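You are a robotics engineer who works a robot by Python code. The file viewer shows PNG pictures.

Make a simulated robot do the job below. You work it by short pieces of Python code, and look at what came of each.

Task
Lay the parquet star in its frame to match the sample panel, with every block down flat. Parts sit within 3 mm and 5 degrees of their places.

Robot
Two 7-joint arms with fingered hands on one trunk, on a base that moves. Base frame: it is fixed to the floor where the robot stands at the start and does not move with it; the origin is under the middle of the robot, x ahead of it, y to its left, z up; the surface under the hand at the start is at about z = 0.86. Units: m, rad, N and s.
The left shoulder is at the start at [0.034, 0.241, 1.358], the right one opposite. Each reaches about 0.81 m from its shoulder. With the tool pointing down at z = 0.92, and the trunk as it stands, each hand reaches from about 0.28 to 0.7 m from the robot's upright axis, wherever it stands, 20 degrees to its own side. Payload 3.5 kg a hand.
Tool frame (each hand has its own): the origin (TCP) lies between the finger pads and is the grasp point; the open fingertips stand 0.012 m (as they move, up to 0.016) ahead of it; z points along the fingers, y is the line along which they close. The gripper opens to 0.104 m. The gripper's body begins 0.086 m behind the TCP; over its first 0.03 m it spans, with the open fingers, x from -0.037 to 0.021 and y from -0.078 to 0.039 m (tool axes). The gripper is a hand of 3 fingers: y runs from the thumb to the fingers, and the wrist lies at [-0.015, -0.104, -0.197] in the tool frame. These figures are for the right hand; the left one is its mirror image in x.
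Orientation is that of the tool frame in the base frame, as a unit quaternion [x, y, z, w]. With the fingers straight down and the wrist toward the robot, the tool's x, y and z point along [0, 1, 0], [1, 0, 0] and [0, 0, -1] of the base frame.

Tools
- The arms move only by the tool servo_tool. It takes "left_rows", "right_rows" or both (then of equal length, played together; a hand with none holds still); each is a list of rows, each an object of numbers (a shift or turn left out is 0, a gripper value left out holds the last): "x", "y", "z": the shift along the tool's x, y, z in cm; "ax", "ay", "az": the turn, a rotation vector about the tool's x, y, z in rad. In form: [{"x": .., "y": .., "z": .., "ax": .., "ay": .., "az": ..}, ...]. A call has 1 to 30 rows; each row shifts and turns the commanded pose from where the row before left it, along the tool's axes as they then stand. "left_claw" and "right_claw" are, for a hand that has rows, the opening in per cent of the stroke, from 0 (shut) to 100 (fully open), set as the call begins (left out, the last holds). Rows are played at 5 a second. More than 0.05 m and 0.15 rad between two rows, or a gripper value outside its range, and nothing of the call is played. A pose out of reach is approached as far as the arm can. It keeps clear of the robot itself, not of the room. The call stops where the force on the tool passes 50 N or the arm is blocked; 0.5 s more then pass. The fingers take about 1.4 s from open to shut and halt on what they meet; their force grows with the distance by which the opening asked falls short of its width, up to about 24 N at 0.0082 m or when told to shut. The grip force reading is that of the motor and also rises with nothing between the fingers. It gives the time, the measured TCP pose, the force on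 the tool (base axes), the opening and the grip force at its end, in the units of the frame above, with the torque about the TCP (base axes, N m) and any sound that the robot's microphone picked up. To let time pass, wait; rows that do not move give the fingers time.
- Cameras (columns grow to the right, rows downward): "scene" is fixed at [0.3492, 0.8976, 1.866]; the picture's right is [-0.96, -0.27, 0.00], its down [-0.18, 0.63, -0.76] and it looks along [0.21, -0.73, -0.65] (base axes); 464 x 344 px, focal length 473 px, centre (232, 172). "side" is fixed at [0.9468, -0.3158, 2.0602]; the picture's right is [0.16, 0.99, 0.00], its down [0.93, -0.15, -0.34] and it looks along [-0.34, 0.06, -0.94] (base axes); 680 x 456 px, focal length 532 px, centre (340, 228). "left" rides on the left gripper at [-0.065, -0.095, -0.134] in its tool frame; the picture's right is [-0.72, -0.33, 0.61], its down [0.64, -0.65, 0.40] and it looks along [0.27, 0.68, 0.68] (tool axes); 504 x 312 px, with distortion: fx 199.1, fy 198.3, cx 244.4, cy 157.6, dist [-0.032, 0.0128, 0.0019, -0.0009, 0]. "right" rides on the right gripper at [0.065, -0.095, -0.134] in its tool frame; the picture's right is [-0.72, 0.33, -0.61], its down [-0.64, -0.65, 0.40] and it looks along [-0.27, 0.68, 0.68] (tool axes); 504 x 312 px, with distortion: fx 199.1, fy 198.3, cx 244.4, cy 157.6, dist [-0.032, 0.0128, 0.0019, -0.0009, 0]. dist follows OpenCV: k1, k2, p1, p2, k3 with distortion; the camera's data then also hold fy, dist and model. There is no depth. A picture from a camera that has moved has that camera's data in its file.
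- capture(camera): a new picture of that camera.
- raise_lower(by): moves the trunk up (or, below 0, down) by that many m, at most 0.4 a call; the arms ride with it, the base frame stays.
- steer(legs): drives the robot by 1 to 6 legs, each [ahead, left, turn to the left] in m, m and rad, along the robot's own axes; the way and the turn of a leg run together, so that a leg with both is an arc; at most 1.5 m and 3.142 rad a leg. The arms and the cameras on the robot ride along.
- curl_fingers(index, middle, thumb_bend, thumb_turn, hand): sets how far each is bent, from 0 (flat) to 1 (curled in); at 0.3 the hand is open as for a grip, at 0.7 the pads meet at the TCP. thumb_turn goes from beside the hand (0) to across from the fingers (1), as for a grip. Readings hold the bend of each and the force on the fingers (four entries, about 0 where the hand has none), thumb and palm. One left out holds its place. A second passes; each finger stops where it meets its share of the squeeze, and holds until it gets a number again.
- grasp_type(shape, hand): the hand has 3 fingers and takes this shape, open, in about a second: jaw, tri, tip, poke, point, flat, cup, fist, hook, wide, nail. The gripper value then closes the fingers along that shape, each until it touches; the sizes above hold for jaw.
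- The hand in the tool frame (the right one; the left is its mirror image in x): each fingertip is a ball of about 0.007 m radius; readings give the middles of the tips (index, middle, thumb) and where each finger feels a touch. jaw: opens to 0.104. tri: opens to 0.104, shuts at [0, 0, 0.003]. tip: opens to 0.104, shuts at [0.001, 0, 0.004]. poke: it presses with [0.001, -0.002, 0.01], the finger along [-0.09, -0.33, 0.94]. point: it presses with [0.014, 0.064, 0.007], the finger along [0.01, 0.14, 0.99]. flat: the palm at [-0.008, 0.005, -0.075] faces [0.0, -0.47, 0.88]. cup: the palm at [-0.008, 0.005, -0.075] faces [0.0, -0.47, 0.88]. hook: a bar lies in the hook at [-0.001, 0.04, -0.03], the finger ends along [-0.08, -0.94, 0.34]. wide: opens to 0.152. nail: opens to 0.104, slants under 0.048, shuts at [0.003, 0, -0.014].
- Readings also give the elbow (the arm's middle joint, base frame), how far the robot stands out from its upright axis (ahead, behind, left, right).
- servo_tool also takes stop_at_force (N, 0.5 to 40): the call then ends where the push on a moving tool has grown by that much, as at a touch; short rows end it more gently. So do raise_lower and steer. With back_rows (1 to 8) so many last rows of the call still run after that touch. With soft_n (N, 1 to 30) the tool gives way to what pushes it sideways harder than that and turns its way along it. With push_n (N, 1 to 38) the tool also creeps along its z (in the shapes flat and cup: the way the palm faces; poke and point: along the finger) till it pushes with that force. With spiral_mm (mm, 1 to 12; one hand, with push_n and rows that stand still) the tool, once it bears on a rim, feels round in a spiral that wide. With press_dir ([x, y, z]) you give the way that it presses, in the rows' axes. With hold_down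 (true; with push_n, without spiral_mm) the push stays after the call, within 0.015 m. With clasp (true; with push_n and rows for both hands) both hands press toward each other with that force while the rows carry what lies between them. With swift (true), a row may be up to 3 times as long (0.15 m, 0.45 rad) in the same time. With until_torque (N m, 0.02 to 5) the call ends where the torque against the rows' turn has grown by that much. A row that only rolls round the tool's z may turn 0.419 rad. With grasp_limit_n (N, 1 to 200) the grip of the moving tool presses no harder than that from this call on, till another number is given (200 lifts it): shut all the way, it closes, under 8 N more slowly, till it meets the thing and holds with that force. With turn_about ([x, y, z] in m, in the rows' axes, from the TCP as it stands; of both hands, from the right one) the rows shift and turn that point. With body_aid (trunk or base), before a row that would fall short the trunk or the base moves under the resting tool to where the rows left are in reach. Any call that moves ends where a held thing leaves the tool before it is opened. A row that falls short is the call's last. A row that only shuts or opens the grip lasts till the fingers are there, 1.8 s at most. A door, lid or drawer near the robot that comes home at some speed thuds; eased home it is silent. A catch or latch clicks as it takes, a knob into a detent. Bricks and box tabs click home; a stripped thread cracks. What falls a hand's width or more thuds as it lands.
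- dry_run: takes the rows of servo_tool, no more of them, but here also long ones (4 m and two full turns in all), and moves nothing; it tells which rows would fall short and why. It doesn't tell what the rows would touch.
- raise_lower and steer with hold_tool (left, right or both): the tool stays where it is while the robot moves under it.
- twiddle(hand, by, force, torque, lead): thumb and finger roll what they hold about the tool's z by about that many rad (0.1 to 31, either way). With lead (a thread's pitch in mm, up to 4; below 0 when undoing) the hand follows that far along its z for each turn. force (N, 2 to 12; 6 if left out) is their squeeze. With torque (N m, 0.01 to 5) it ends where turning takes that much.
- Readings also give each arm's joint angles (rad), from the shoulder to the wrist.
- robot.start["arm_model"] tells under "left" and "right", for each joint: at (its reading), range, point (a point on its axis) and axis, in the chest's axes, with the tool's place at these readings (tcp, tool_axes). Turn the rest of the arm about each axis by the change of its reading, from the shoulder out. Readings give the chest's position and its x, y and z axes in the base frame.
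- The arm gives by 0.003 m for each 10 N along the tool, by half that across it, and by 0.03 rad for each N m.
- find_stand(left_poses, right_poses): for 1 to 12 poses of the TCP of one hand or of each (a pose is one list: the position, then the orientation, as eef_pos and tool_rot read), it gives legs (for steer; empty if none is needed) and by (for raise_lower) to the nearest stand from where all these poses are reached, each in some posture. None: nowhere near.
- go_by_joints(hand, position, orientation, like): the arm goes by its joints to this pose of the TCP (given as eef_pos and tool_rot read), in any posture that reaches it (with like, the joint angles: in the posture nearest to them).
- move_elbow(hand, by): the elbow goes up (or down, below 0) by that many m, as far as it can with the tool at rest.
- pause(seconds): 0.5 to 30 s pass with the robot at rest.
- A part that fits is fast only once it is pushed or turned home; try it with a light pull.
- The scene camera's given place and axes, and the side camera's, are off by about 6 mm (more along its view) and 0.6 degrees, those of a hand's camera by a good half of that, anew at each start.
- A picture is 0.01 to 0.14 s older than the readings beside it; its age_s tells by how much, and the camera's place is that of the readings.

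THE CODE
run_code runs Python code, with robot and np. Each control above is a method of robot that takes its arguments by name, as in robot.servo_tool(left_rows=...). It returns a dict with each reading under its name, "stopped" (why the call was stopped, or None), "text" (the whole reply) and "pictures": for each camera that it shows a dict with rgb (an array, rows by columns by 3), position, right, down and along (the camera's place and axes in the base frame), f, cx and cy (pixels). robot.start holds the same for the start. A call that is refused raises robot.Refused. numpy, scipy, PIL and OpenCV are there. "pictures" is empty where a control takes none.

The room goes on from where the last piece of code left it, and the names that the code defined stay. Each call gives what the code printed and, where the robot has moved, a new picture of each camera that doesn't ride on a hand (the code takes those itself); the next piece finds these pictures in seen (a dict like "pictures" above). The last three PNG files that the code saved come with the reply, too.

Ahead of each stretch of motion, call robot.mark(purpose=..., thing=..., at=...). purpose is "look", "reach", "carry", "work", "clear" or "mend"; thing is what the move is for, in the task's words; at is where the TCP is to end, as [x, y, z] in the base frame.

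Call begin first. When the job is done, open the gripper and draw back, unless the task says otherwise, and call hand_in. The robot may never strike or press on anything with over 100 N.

Request:
begin()

```text
The code runs in /workdir/runs/start0.
time: 0.0
left_eef_pos: [0.3954, 0.1051, 1.0961]
left_tool_rot: [0.707, 0.708, 0.0, 0.0]
left_contact_force: [0.7, 0.0, -0.3]
left_torque: [0.0, 0.01, -0.01]
left_finger_gap: 0.1037
left_grasp_force: 0.0
left_shape: jaw
left_bend: [0.3, 0.3, 0.3, 0.97]
left_finger forces: [0.0, 0.0, 0.0, 0.1, 0.1, 0.1]
left_fingertips: [[-0.0063, 0.058, 0.0029], [0.0113, 0.0588, 0.004], [-0.0002, -0.0588, 0.0025]]
left_joint angles: [0.36, 0.042, -0.511, 2.292, -0.134, -1.984, 0.447]
left_elbow: [0.1545, 0.2384, 1.0788]
right_eef_pos: [0.4609, -0.3313, 1.0853]
right_tool_rot: [0.707, 0.707, 0.0, 0.0]
right_contact_force: [0.0, 0.2, 0.7]
right_torque: [0.02, 0.03, 0.0]
right_finger_gap: 0.1038
right_grasp_force: 0.1
right_shape: jaw
right_bend: [0.3, 0.3, 0.3, 0.97]
right_finger forces: [0.0, 0.0, 0.0, 0.1, 0.0, 0.0]
right_fingertips: [[0.0058, 0.058, 0.0034], [-0.0104, 0.0594, 0.0036], [-0.0006, -0.059, 0.0023]]
right_joint angles: [0.351, 0.787, -0.161, 2.065, 0.656, -1.508, 0.45]
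right_elbow: [0.126, -0.4497, 1.16]
trunk travel left (down, up): [-0.453, 0.301]
robot x, y, heading: [-0.0001, -0.0015, -0.0]
stands out: [0.537, 0.24, 0.308, 0.527]
chest position: [0.0128, 0.0005, 1.3591]
chest axes: [[0.9993, 0.0, -0.0378], [0.0, 1.0, 0.0], [0.0378, 0.0, 0.9993]]
at 0 s; pictures: scene, side
```

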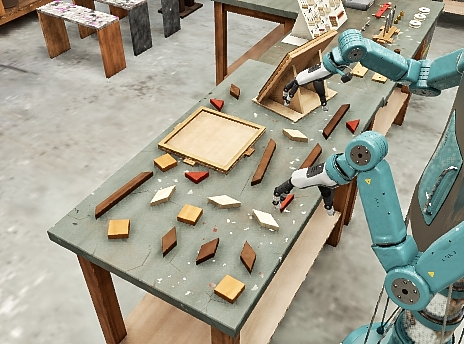

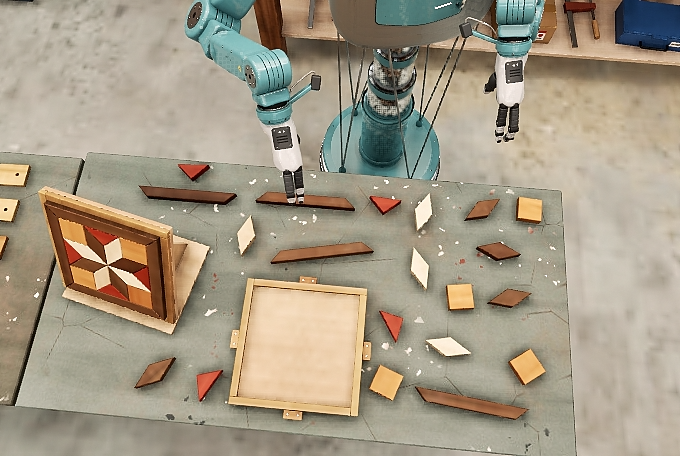

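```python
from PIL import Image
import cv2, os
print(robot.start.keys())
for k,v in robot.start['pictures'].items():
    print(k,{a:b for a,b in v.items() if a!='rgb'}, v['rgb'].shape)
P={}
for c in ['scene','side','left','right']:
    r=robot.capture(camera=c)
    P[c]=r['pictures'][c]
    print(c,{a:b for a,b in P[c].items() if a!='rgb'})
def save(img,name,s=1,box=None):
    if box is not None: img=img[box[1]:box[3],box[0]:box[2]]
    im=Image.fromarray(np.ascontiguousarray(img))
    if s!=1: im=im.resize((int(im.width*s),int(im.height*s)),Image.BICUBIC)
    im.save(name)
save(P['side']['rgb'],'side.png',2.5,(0,130,600,456))
save(P['left']['rgb'],'left.png',2)
save(P['right']['rgb'],'right.png',2)
print(robot.start['arm_model'])
```

```text
dict_keys(['stopped', 'text', 'time', 'left_eef_pos', 'left_tool_rot', 'left_contact_force', 'left_torque', 'left_finger_gap', 'left_grasp_force', 'left_shape', 'left_bend', 'left_finger forces', 'left_fingertips', 'left_joint angles', 'left_elbow', 'right_eef_pos', 'right_tool_rot', 'right_contact_force', 'right_torque', 'right_finger_gap', 'right_grasp_force', 'right_shape', 'right_bend', 'right_finger forces', 'right_fingertips', 'right_joint angles', 'right_elbow', 'trunk travel left (down, up)', 'robot x, y, heading', 'stands out', 'chest position', 'chest axes', 'pictures', 'arm_model'])
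scene {'position': array([0.3492, 0.8976, 1.866 ]), 'right': array([-0.9626, -0.271 ,  0.    ]), 'down': array([-0.1771,  0.6291, -0.7569]), 'along': array([ 0.2051, -0.7286, -0.6535]), 'f': 472.6, 'cx': 232.0, 'cy': 172.0, 'age_s': 0.11} (344, 464, 3)
right {'position': array([ 0.366 , -0.2672,  1.2203]), 'right': array([ 0.325 , -0.7187,  0.6146]), 'down': array([-0.6531, -0.6406, -0.4037]), 'along': array([ 0.6839, -0.2703, -0.6776]), 'f': 199.1, 'cx': 244.4, 'cy': 157.6, 'fy': 198.3, 'dist': array([-0.032 ,  0.0128,  0.0019, -0.0009,  0.    ]), 'model': 'radial', 'age_s': 0.111} (312, 504, 3)
left {'position': array([0.3034, 0.0416, 1.229 ]), 'right': array([-0.3275, -0.719 , -0.613 ]), 'down': array([-0.6532,  0.6411, -0.403 ]), 'along': array([ 0.6827,  0.2684, -0.6796]), 'f': 199.1, 'cx': 244.4, 'cy': 157.6, 'fy': 198.3, 'dist': array([-0.032 ,  0.0128,  0.0019, -0.0009,  0.    ]), 'model': 'radial', 'age_s': 0.102} (312, 504, 3)
side {'position': array([ 0.9468, -0.3158,  2.0602]), 'right': array([0.1646, 0.9864, 0.    ]), 'down': array([ 0.9258, -0.1545, -0.345 ]), 'along': array([-0.3403,  0.0568, -0.9386]), 'f': 531.6, 'cx': 340.0, 'cy': 228.0, 'age_s': 0.104} (456, 680, 3)
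scene {'position': array([0.3492, 0.8976, 1.866 ]), 'right': array([-0.9626, -0.271 ,  0.    ]), 'down': array([-0.1771,  0.6291, -0.7569]), 'along': array([ 0.2051, -0.7286, -0.6535]), 'f': 472.6, 'cx': 232.0, 'cy': 172.0, 'age_s': 0.11}
side {'position': array([ 0.9468, -0.3158,  2.0602]), 'right': array([0.1646, 0.9864, 0.    ]), 'down': array([ 0.9258, -0.1545, -0.345 ]), 'along': array([-0.3403,  0.0568, -0.9386]), 'f': 531.6, 'cx': 340.0, 'cy': 228.0, 'age_s': 0.104}
left {'position': array([0.3034, 0.0416, 1.229 ]), 'right': array([-0.3275, -0.719 , -0.613 ]), 'down': array([-0.6532,  0.6411, -0.403 ]), 'along': array([ 0.6827,  0.2684, -0.6796]), 'f': 199.1, 'cx': 244.4, 'cy': 157.6, 'fy': 198.3, 'dist': array([-0.032 ,  0.0128,  0.0019, -0.0009,  0.    ]), 'model': 'radial', 'age_s': 0.102}
right {'position': array([ 0.366 , -0.2672,  1.2203]), 'right': array([ 0.325 , -0.7187,  0.6146]), 'down': array([-0.6531, -0.6406, -0.4037]), 'along': array([ 0.6839, -0.2703, -0.6776]), 'f': 199.1, 'cx': 244.4, 'cy': 157.6, 'fy': 198.3, 'dist': array([-0.032 ,  0.0128,  0.0019, -0.0009,  0.    ]), 'model': 'radial', 'age_s': 0.111}
{'left': {'at': [0.35884, 0.04119, -0.51225, 2.29214, -0.13404, -1.98461, 0.44611], 'range': [[-1.15192, 2.96706], [-0.40143, 2.56563], [-2.56563, 2.56563], [0.03491, 2.51327], [-2.86234, 2.86234], [-2.00713, 2.00713], [-3.00197, 3.00197]], 'point': [[0.02, 0.1735, 0.0], [0.02, 0.2405, 0.0], [0.0517, 0.2442, -0.0846], [0.1495, 0.2389, -0.2739], [0.2071, 0.1953, -0.2144], [0.2803, 0.1205, -0.0566], [0.315, 0.1205, -0.0993]], 'axis': [[0.0, -1.0, 0.0], [0.9363, 0.0, 0.3511], [-0.3508, -0.0412, 0.9355], [-0.4463, -0.8709, -0.2057], [-0.3865, 0.395, -0.8334], [-0.3345, -0.9022, -0.2724], [-0.6315, 0.0, 0.7754]], 'slides': [False, False, False, False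, False, False, False], 'tcp': [0.3921, 0.1054, -0.2498], 'tool_axes': [[0.0, 1.0, 0.0], [0.9993, 0.0, 0.0377], [0.0377, 0.0, -0.9993]]}, 'right': {'at': [0.35116, 0.78784, -0.16092, 2.06438, 0.65607, -1.50849, 0.45099], 'range': [[-1.15192, 2.96706], [-0.40143, 2.56563], [-2.56563, 2.56563], [0.03491, 2.51327], [-2.86234, 2.86234], [-2.00713, 2.00713], [-3.00197, 3.00197]], 'point': [[0.02, -0.1735, 0.0], [0.02, -0.2405, 0.0], [0.042, -0.3047, -0.0599], [0.1209, -0.4511, -0.1931], [0.2058, -0.4287, -0.1604], [0.345, -0.3463, -0.0622], [0.3798, -0.3463, -0.1048]], 'axis': [[0.0, -1.0, 0.0], [-0.939, 0.0, -0.344], [0.2426, -0.7088, -0.6623], [-0.0903, -0.6963, 0.7121], [0.7356, 0.4354, 0.5189], [0.338, -0.8998, 0.2758], [0.6317, -0.0003, -0.7752]], 'slides': [False, False, False, False, False, False, False], 'tcp': [0.4569, -0.3312, -0.2553], 'tool_axes': [[-0.0002, 1.0, -0.0005], [0.9993, 0.0002, 0.0379], [0.0379, -0.0005, -0.9993]]}}
at 0 s; pictures: side.png, left.png, right.png
```

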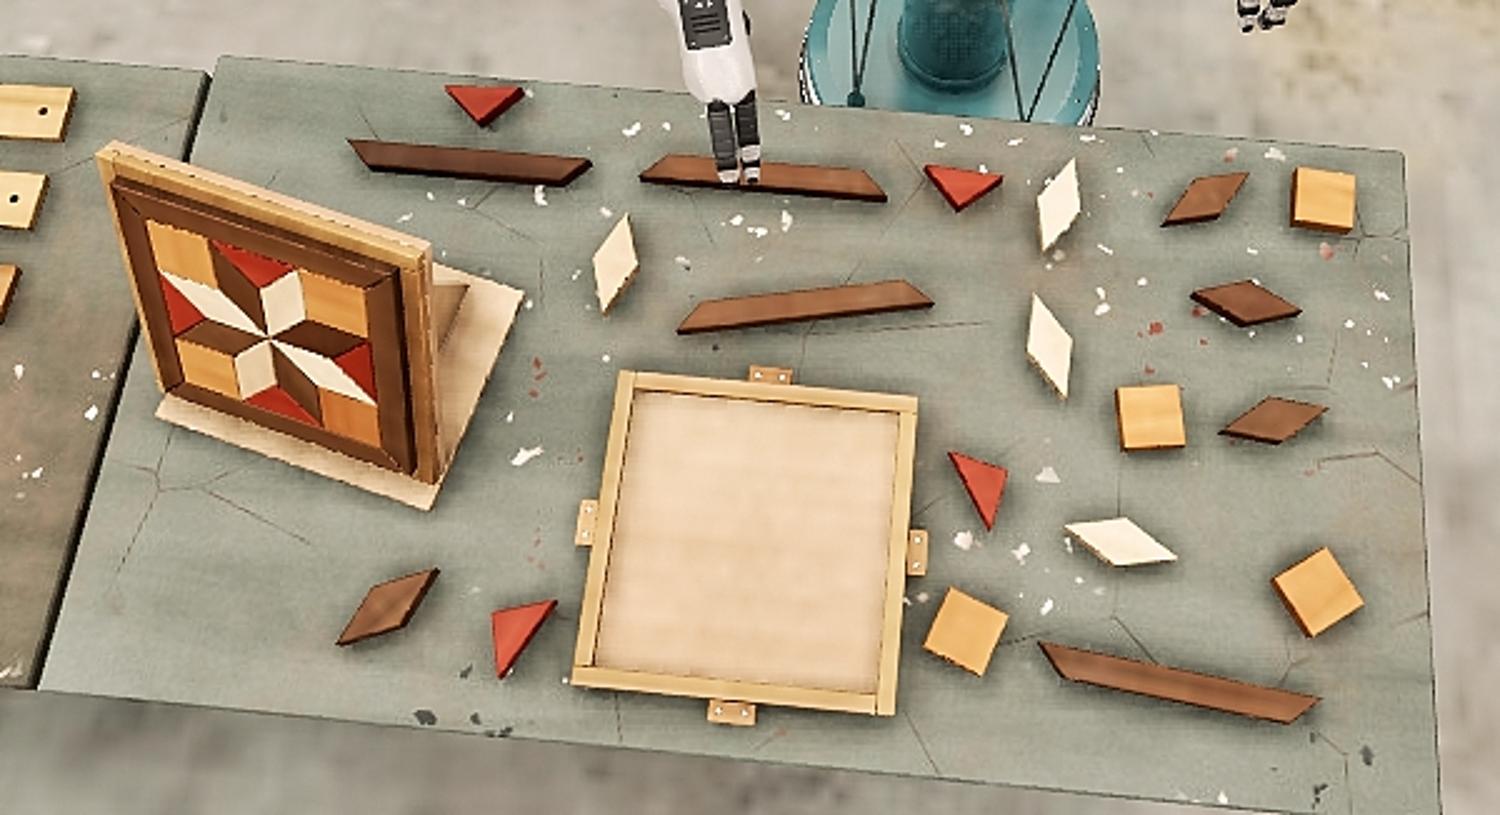

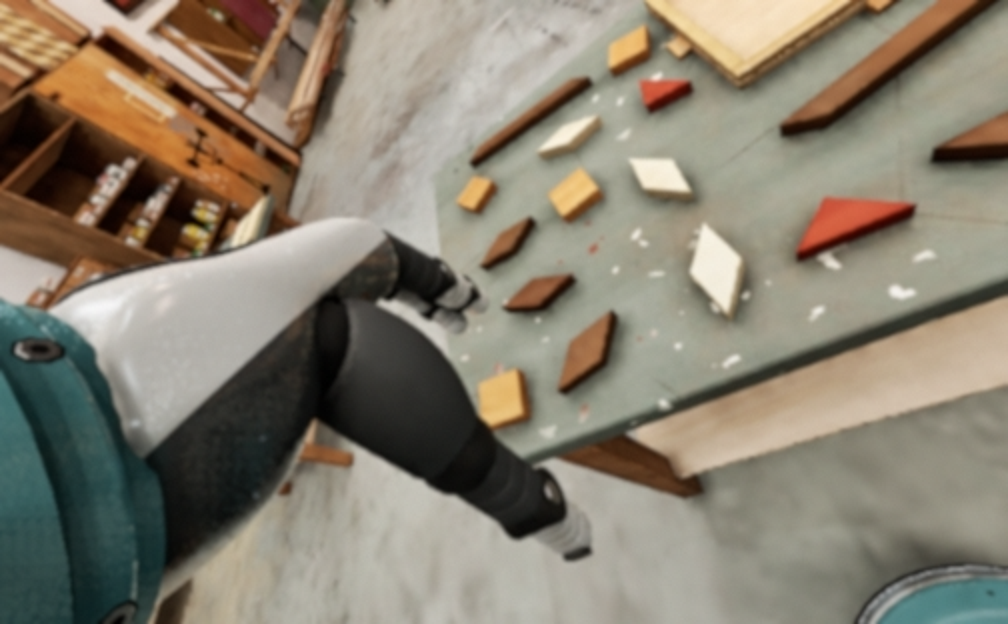

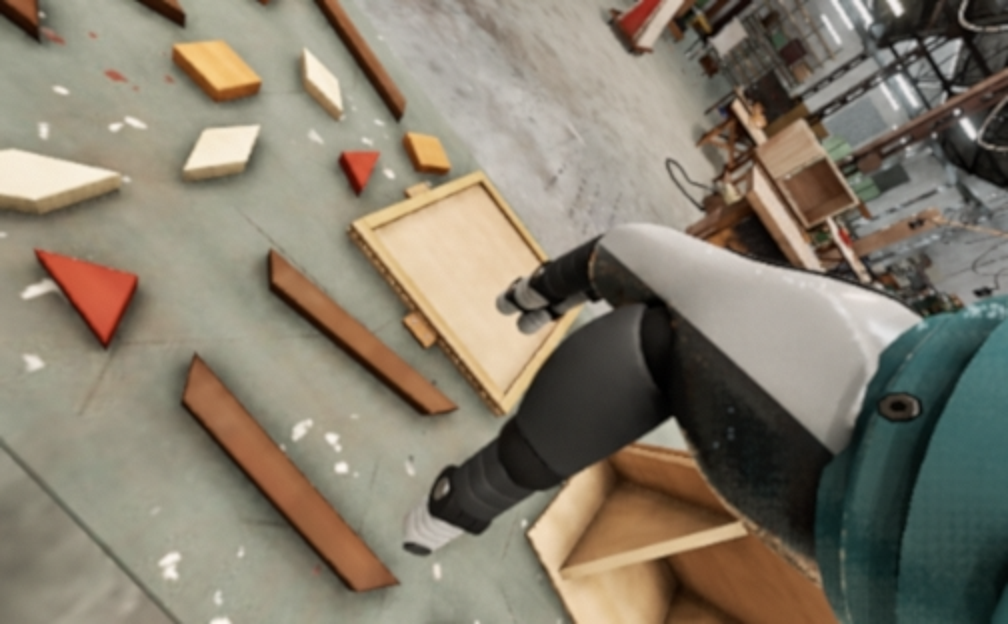

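```python
save(P['side']['rgb'],'a.png',6,(30,175,220,345))
save(P['side']['rgb'],'b.png',6,(215,265,385,430))
save(P['scene']['rgb'],'c.png',4,(40,20,400,344))
```

```text
at 0 s; pictures: a.png, b.png, c.png
```

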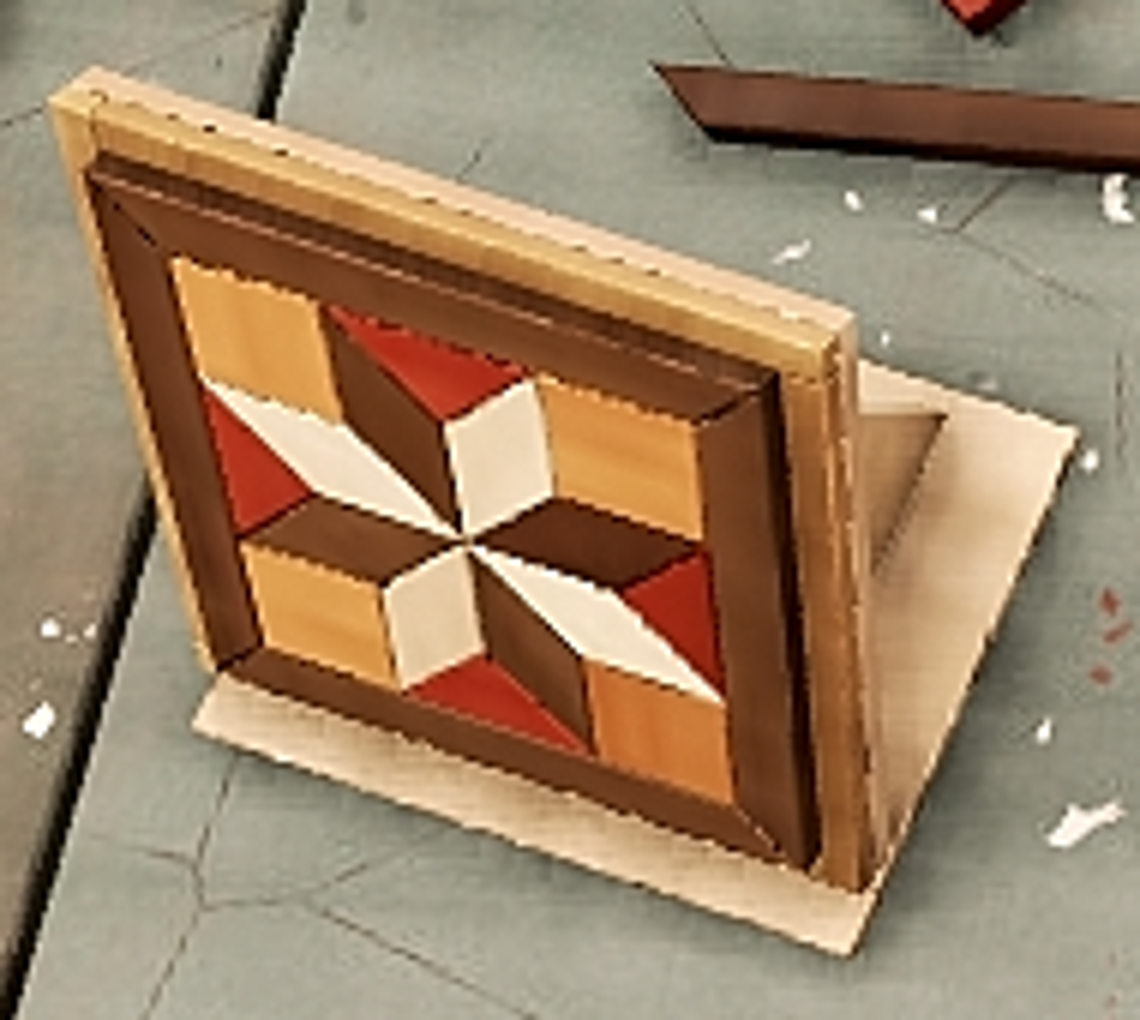

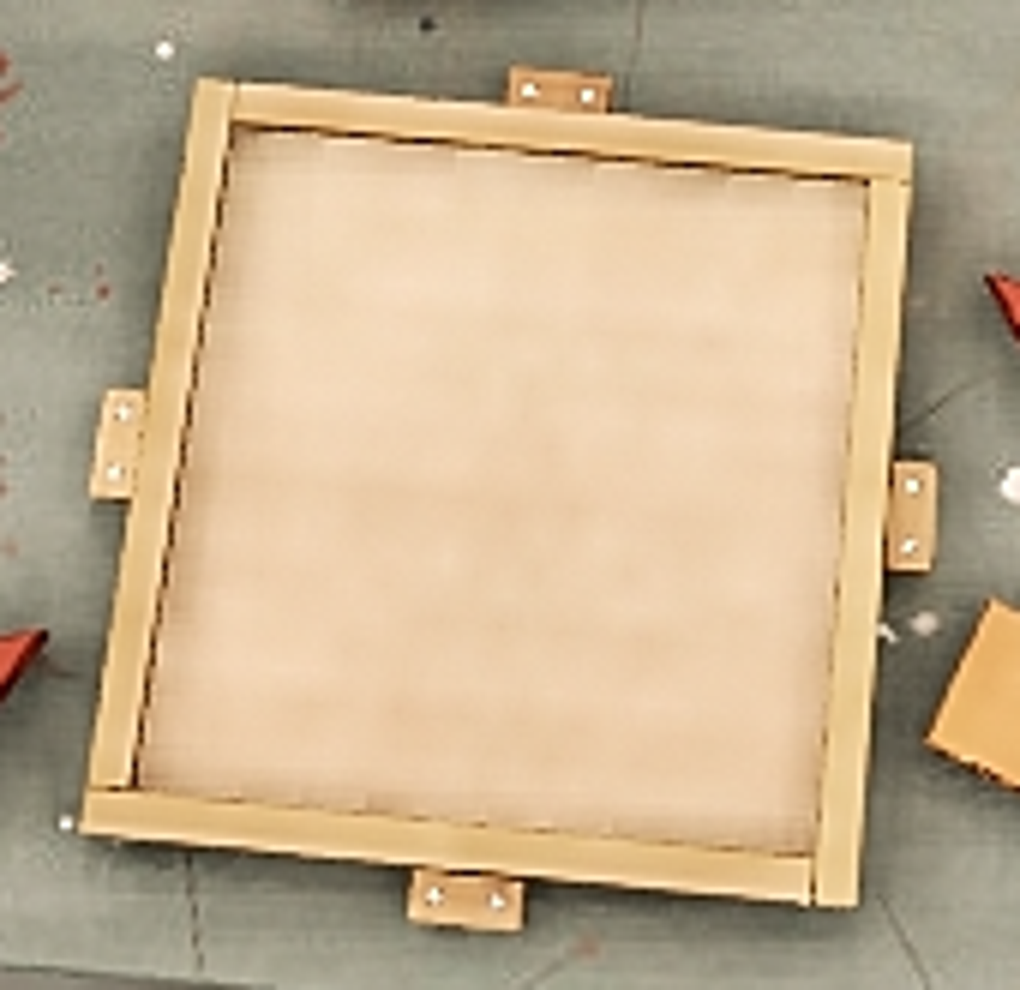

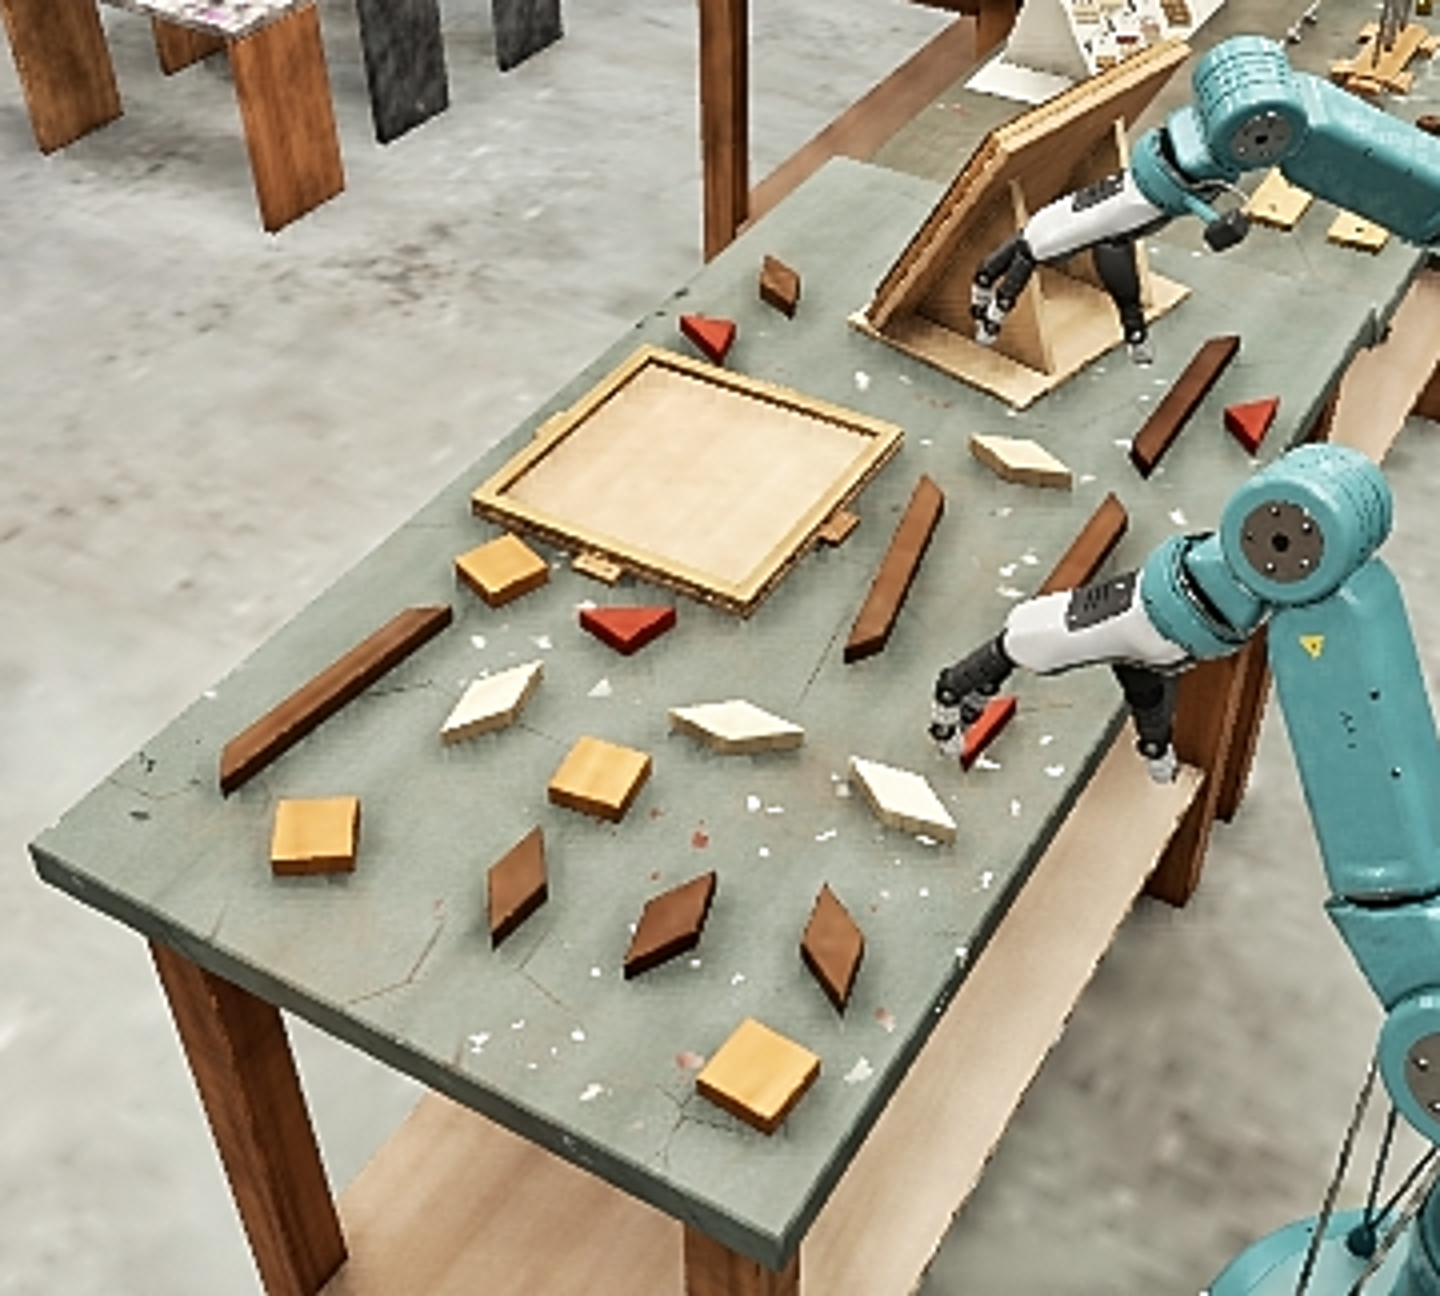

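```python
lib = r'''
import numpy as np, cv2
from PIL import Image, ImageDraw
from scipy.spatial.transform import Rotation as Rot
from scipy.optimize import least_squares
from scipy import ndimage as ndi
def camR(c):
    R=np.array([c['right'],c['down'],c['along']],float)
    U,_,V=np.linalg.svd(R); return U@V
def mkcam(c,d=None):
    # d: 6-vector, shift (camera axes) and turn (camera axes)
    R=camR(c); p=np.array(c['position'],float)
    if d is not None:
        p=p+R.T@d[:3]; R=Rot.from_rotvec(d[3:6]).as_matrix().T@R
    return dict(R=R,p=p,f=c['f'],fy=c.get('fy',c['f']),cx=c['cx'],cy=c['cy'],dist=c.get('dist',None))
def proj(cam,X):
    X=np.asarray(X,float); Y=(X-cam['p'])@cam['R'].T
    x=Y[...,0]/Y[...,2]; y=Y[...,1]/Y[...,2]
    if cam['dist'] is not None:
        k1,k2,p1,p2,k3=cam['dist']; r2=x*x+y*y; s=1+k1*r2+k2*r2*r2
        x,y=x*s+2*p1*x*y+p2*(r2+2*x*x), y*s+p1*(r2+2*y*y)+2*p2*x*y
    return np.stack([cam['f']*x+cam['cx'],cam['fy']*y+cam['cy']],-1)
def ray(cam,uv):
    uv=np.asarray(uv,float); x0=(uv[...,0]-cam['cx'])/cam['f']; y0=(uv[...,1]-cam['cy'])/cam['fy']
    x,y=x0.copy(),y0.copy()
    if cam['dist'] is not None:
        k1,k2,p1,p2,k3=cam['dist']
        for i in range(15):
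            r2=x*x+y*y; s=1+k1*r2+k2*r2*r2
            x,y=(x0-2*p1*x*y-p2*(r2+2*x*x))/s,(y0-p1*(r2+2*y*y)-2*p2*x*y)/s
    return np.stack([x,y,np.ones_like(x)],-1)@cam['R']
def onz(cam,uv,z):
    d=ray(cam,uv); t=(z-cam['p'][2])/d[...,2]
    return cam['p']+d*t[...,None]
def tri(cams,uvs):
    A=np.zeros((3,3));b=np.zeros(3)
    for c,uv in zip(cams,uvs):
        d=ray(c,uv); d=d/np.linalg.norm(d); M=np.eye(3)-np.outer(d,d); A+=M; b+=M@c['p']
    return np.linalg.solve(A,b)
def samp(img,uv,order=1):
    # pixel coordinates are continuous: pixel i covers [i,i+1)
    uv=np.asarray(uv)
    return np.stack([ndi.map_coordinates(img[...,k],[uv[...,1]-0.5,uv[...,0]-0.5],order=order,mode='nearest',prefilter=order>1) for k in range(img.shape[2])],-1)
def R2(t): return np.array([[np.cos(t),-np.sin(t)],[np.sin(t),np.cos(t)]])
'''
open('lib.py','w').write(lib); exec(lib)
picks={
'T1':[(446,86),(523,87),(481,120)],
'S1':[(347,139),(592,159),(561,178),(368,163)],
'S2':[(640,173),(887,196),(865,170),(666,154)],
'T2':[(923,165),(1002,175),(957,205)],
'L1':[(1074,158),(1081,207),(1043,250),(1037,203)],
'D1':[(1249,172),(1215,213),(1161,224),(1197,180)],
'Q1':[(1297,167),(1356,172),(1355,229),(1295,224)],
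'L2':[(627,213),(638,262),(603,311),(593,260)],
'S3':[(678,330),(934,302),(904,280),(699,300)],
'L3':[(1035,293),(1071,340),(1067,397),(1029,347)],
'D2':[(1191,294),(1248,279),(1301,311),(1245,322)],
'Q2':[(1117,387),(1180,384),(1185,445),(1121,448)],
'D3':[(1219,432),(1268,397),(1328,407),(1278,441)],
'T3':[(948,452),(990,529),(1007,470)],
'L4':[(1065,527),(1125,517),(1177,558),(1117,565)],
'Q3':[(1273,580),(1326,547),(1363,602),(1311,637)],
'Q4':[(951,588),(1008,616),(980,675),(923,646)],
'S4':[(1039,642),(1321,699),(1288,722),(1060,676)],
'D4':[(439,569),(406,622),(337,644),(372,591)],
'T4':[(556,600),(501,678),(492,612)]}
cs=mkcam(P['side']); cc=mkcam(P['scene'])
W0={}
np.set_printoptions(precision=4,suppress=True,linewidth=160)
for k,v in picks.items():
    uv=np.array(v)/2.5+[0,130]
    X=onz(cs,uv,0.875)[:,:2]; W0[k]=X
    print(k,X.mean(0),np.linalg.norm(X-np.roll(X,-1,0),axis=1))
fo=np.array([(197,78),(913,143),(858,906),(80,831)])/6+[215,265]
fi=np.array([(232,121),(869,178),(815,856),(130,788)])/6+[215,265]
for f in (fo,fi):
    X=onz(cs,f,0.878)[:,:2]; print(X,X.mean(0),np.linalg.norm(X-np.roll(X,-1,0),axis=1))
fo2=np.array([(903,430),(747,600),(472,496),(646,344)])/4+[40,20]
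for a,b in zip(fo,fo2): print(tri([cs,cc],[a,b]))
print('table',onz(cs,np.array([(220,57),(1403,152),(1443,815),(38,688)])/2.5+[0,130],0.86))
print('panel base',onz(cs,np.array([(192,722),(852,955),(1077,428)])/6+[30,175],0.865))
```

```text
T1 [ 0.3039 -0.5767] [0.0766 0.0527 0.0535]
S1 [ 0.3685 -0.5974] [0.2422 0.035  0.1895 0.0349]
S2 [ 0.4302 -0.3139] [0.2404 0.0345 0.1946 0.0315]
T2 [ 0.4703 -0.1278] [0.0771 0.0544 0.0526]
L1 [ 0.5089 -0.0393] [0.0515 0.0585 0.0482 0.0608]
D1 [0.525  0.1018] [0.0565 0.0539 0.0597 0.0519]
Q1 [0.5447 0.2156] [0.0568 0.0598 0.0569 0.06  ]
L2 [ 0.4966 -0.4657] [0.0516 0.057  0.0521 0.0561]
S3 [ 0.5669 -0.2959] [0.2398 0.0352 0.1931 0.0345]
L3 [ 0.6437 -0.0773] [0.0553 0.0544 0.0573 0.0531]
D2 [0.6336 0.1123] [0.0569 0.0559 0.0544 0.0551]
Q2 [ 0.7248 -0.0021] [0.0579 0.0563 0.0579 0.0563]
D3 [0.7462 0.1067] [0.0577 0.0544 0.0581 0.053 ]
T3 [ 0.7597 -0.1657] [0.0769 0.0549 0.0548]
L4 [ 0.83   -0.0551] [0.0542 0.0557 0.0532 0.0545]
Q3 [0.8994 0.1037] [0.057  0.0536 0.0565 0.0549]
Q4 [ 0.8816 -0.2044] [0.0539 0.0548 0.0535 0.0545]
S4 [ 0.9539 -0.0368] [0.2403 0.0351 0.1929 0.0322]
D4 [ 0.7795 -0.6919] [0.0505 0.0598 0.0504 0.0591]
T4 [ 0.8171 -0.5846] [0.0766 0.0556 0.0554]
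[[ 0.6038 -0.4725]
 [ 0.6737 -0.2076]
 [ 0.9386 -0.2762]
 [ 0.869  -0.542 ]] [ 0.7713 -0.3746] [0.274  0.2737 0.2748 0.2742]
[[ 0.6227 -0.4612]
 [ 0.6843 -0.2264]
 [ 0.9199 -0.2882]
 [ 0.8575 -0.5232]] [ 0.7711 -0.3748] [0.2427 0.2436 0.2432 0.2429]
[ 0.6066 -0.4713  0.8799]
[ 0.6759 -0.2071  0.8804]
[ 0.9406 -0.2753  0.88  ]
[ 0.8717 -0.5402  0.8813]
table [[ 0.2059 -0.8404  0.86  ]
 [ 0.505   0.3116  0.86  ]
 [ 1.0906  0.1599  0.86  ]
 [ 0.7961 -0.9963  0.86  ]]
panel base [[ 0.5707 -0.8981  0.865 ]
 [ 0.7007 -0.6548  0.865 ]
 [ 0.5082 -0.5556  0.865 ]]
at 0 s; pictures: none, as the robot has not moved
```

```python
def Rtool(yaw):
    # yaw: heading of tool y in the base frame, tool z down
    y=np.array([np.cos(yaw),np.sin(yaw),0]); z=np.array([0,0,-1.]); x=np.cross(y,z)
    return np.array([x,y,z]).T
def pose(p,yaw): return list(map(float,p))+list(map(float,Rot.from_matrix(Rtool(yaw)).as_quat()))
print(pose([0,0,0],0))
th=np.radians(-14.7)
def fs(**k):
    try:
        r=robot.find_stand(**k); print(r['text'][:400].replace('\n',' | '))
    except Exception as e: print('ERR',e)
for x in (0.7,0.8,0.9,1.0):
    fs(right_poses=[pose([x,-0.24,0.88],0)])
u=np.array([np.cos(th),np.sin(th)]); v=np.array([-u[1],u[0]]); C=np.array([0.771,-0.375])
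ps=[pose(list(C+0.1*a*u+0.1*b*v)+[0.89],th+c) for a,b,c in [(1,0,0),(-1,0,0),(0,1,1.57),(0,-1,1.57),(0.7,0.7,0),(0.7,-0.7,0),(0.5,0,0.8),(0.5,0,-0.8)]]
fs(right_poses=ps)
fs(left_poses=ps)
r=robot.dry_run(right_rows=[dict(y=35,z=20)]); print(r['text'])
r=robot.dry_run(right_rows=[dict(y=45,z=20)]); print(r['text'])
for k,X in W0.items(): print(k,(X.mean(0)@u).round(3),(X.mean(0)@v).round(3))
print(C@u,C@v)
```

```text
[0.0, 0.0, 0.0, 0.7071067811865475, 0.7071067811865475, 0.0, 0.0]
legs: [[0.075, 0.0, 0.0]] | by: -0.2
legs: [[0.15, 0.0, 0.0]] | by: -0.3
legs: [[0.15, -0.075, 0.0], [0.0, 0.0, 0.262]] | by: -0.3
legs: [[0.15, -0.15, 0.0], [0.0, 0.0, 1.047]] | by: -0.3
legs: [[0.15, -0.15, 0.0], [0.0, 0.0, 0.524]] | by: -0.2
legs: [[0.075, -0.3, 0.0], [0.0, 0.0, -1.047]] | by: -0.3
right hand would fall short: row 1 (row 1: the arm is stretched; short by 0.155 m and 0.0 rad; the last pose is in reach with the trunk moved by -0.35 m; with body_aid the robot looks for a place from which the rows are in reach)
right fingertips at the last pose, as now bent (base frame): [[0.869, -0.325, 0.884], [0.87, -0.342, 0.883], [0.752, -0.331, 0.885]]
right hand would fall short: row 1 (row 1: the arm is stretched; short by 0.247 m and 0.0 rad; no clear posture reaches the last pose from here; it does with the base 0.2 m ahead and 0.0 to the left and the trunk moved by -0.3; with body_aid the robot looks for a place from which the rows are in reach)
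right fingertips at the last pose, as now bent (base frame): [[0.969, -0.325, 0.884], [0.97, -0.342, 0.883], [0.852, -0.331, 0.885]]
T1 0.44 -0.481
S1 0.508 -0.484
S2 0.496 -0.194
T2 0.487 -0.004
L1 0.502 0.091
D1 0.482 0.232
Q1 0.472 0.347
L2 0.599 -0.324
S3 0.623 -0.142
L3 0.642 0.089
D2 0.584 0.269
Q2 0.702 0.182
D3 0.695 0.293
T3 0.777 0.033
L4 0.817 0.157
Q3 0.844 0.329
Q4 0.905 0.026
S4 0.932 0.206
D4 0.93 -0.471
T4 0.939 -0.358
0.8409226666095031 -0.1670780320160687
at 0 s; pictures: scene, side
```

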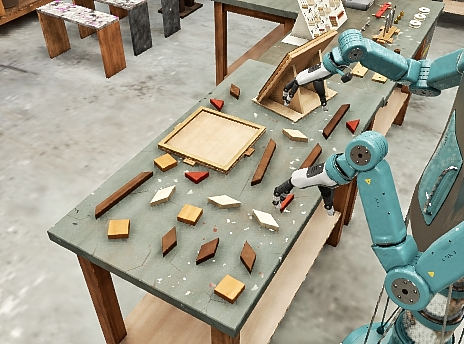

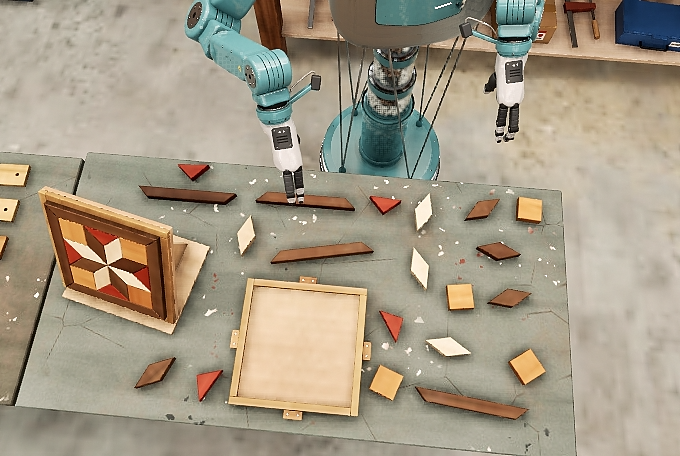

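```python
import time, os
print(os.cpu_count())
def grab(c,n=1):
    ims=[]
    for i in range(n):
        r=robot.capture(camera=c); p=r['pictures'][c]; ims.append(p)
    q=dict(ims[-1]); q['img']=np.mean([i['rgb'].astype(np.float32) for i in ims],0); q['name']=c
    q['sd']=float(np.std(ims[0]['rgb'].astype(float)-ims[-1]['rgb'].astype(float))/1.414); q['reply']={k:v for k,v in r.items() if k!='pictures'}
    return q
t0=time.time()
A0={c:grab(c,4) for c in ['side','scene','left','right']}
print(time.time()-t0,{c:A0[c]['sd'] for c in A0})
print(A0['side']['reply'])
def savef(img,name,s=1,box=None,interp=Image.BICUBIC):
    if box is not None: img=img[box[1]:box[3],box[0]:box[2]]
    im=Image.fromarray(np.clip(img,0,255).astype(np.uint8))
    im=im.resize((int(im.width*s),int(im.height*s)),interp); im.save(name)
savef(A0['side']['img'],'a.png',8,(360,180,550,320),Image.NEAREST)
savef(A0['scene']['img'],'b.png',8,(90,140,270,280),Image.NEAREST)
savef(A0['right']['img'],'c.png',5,(0,0,300,220),Image.BICUBIC)
```

```text
2
8.850741863250732 {'side': 0.763188897355146, 'scene': 0.7674718521790767, 'left': 1.6596286657760584, 'right': 1.164542289410117}
{'stopped': None, 'text': 'taken', 'taken': ''}
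at 0 s; pictures: a.png, b.png, c.png
```

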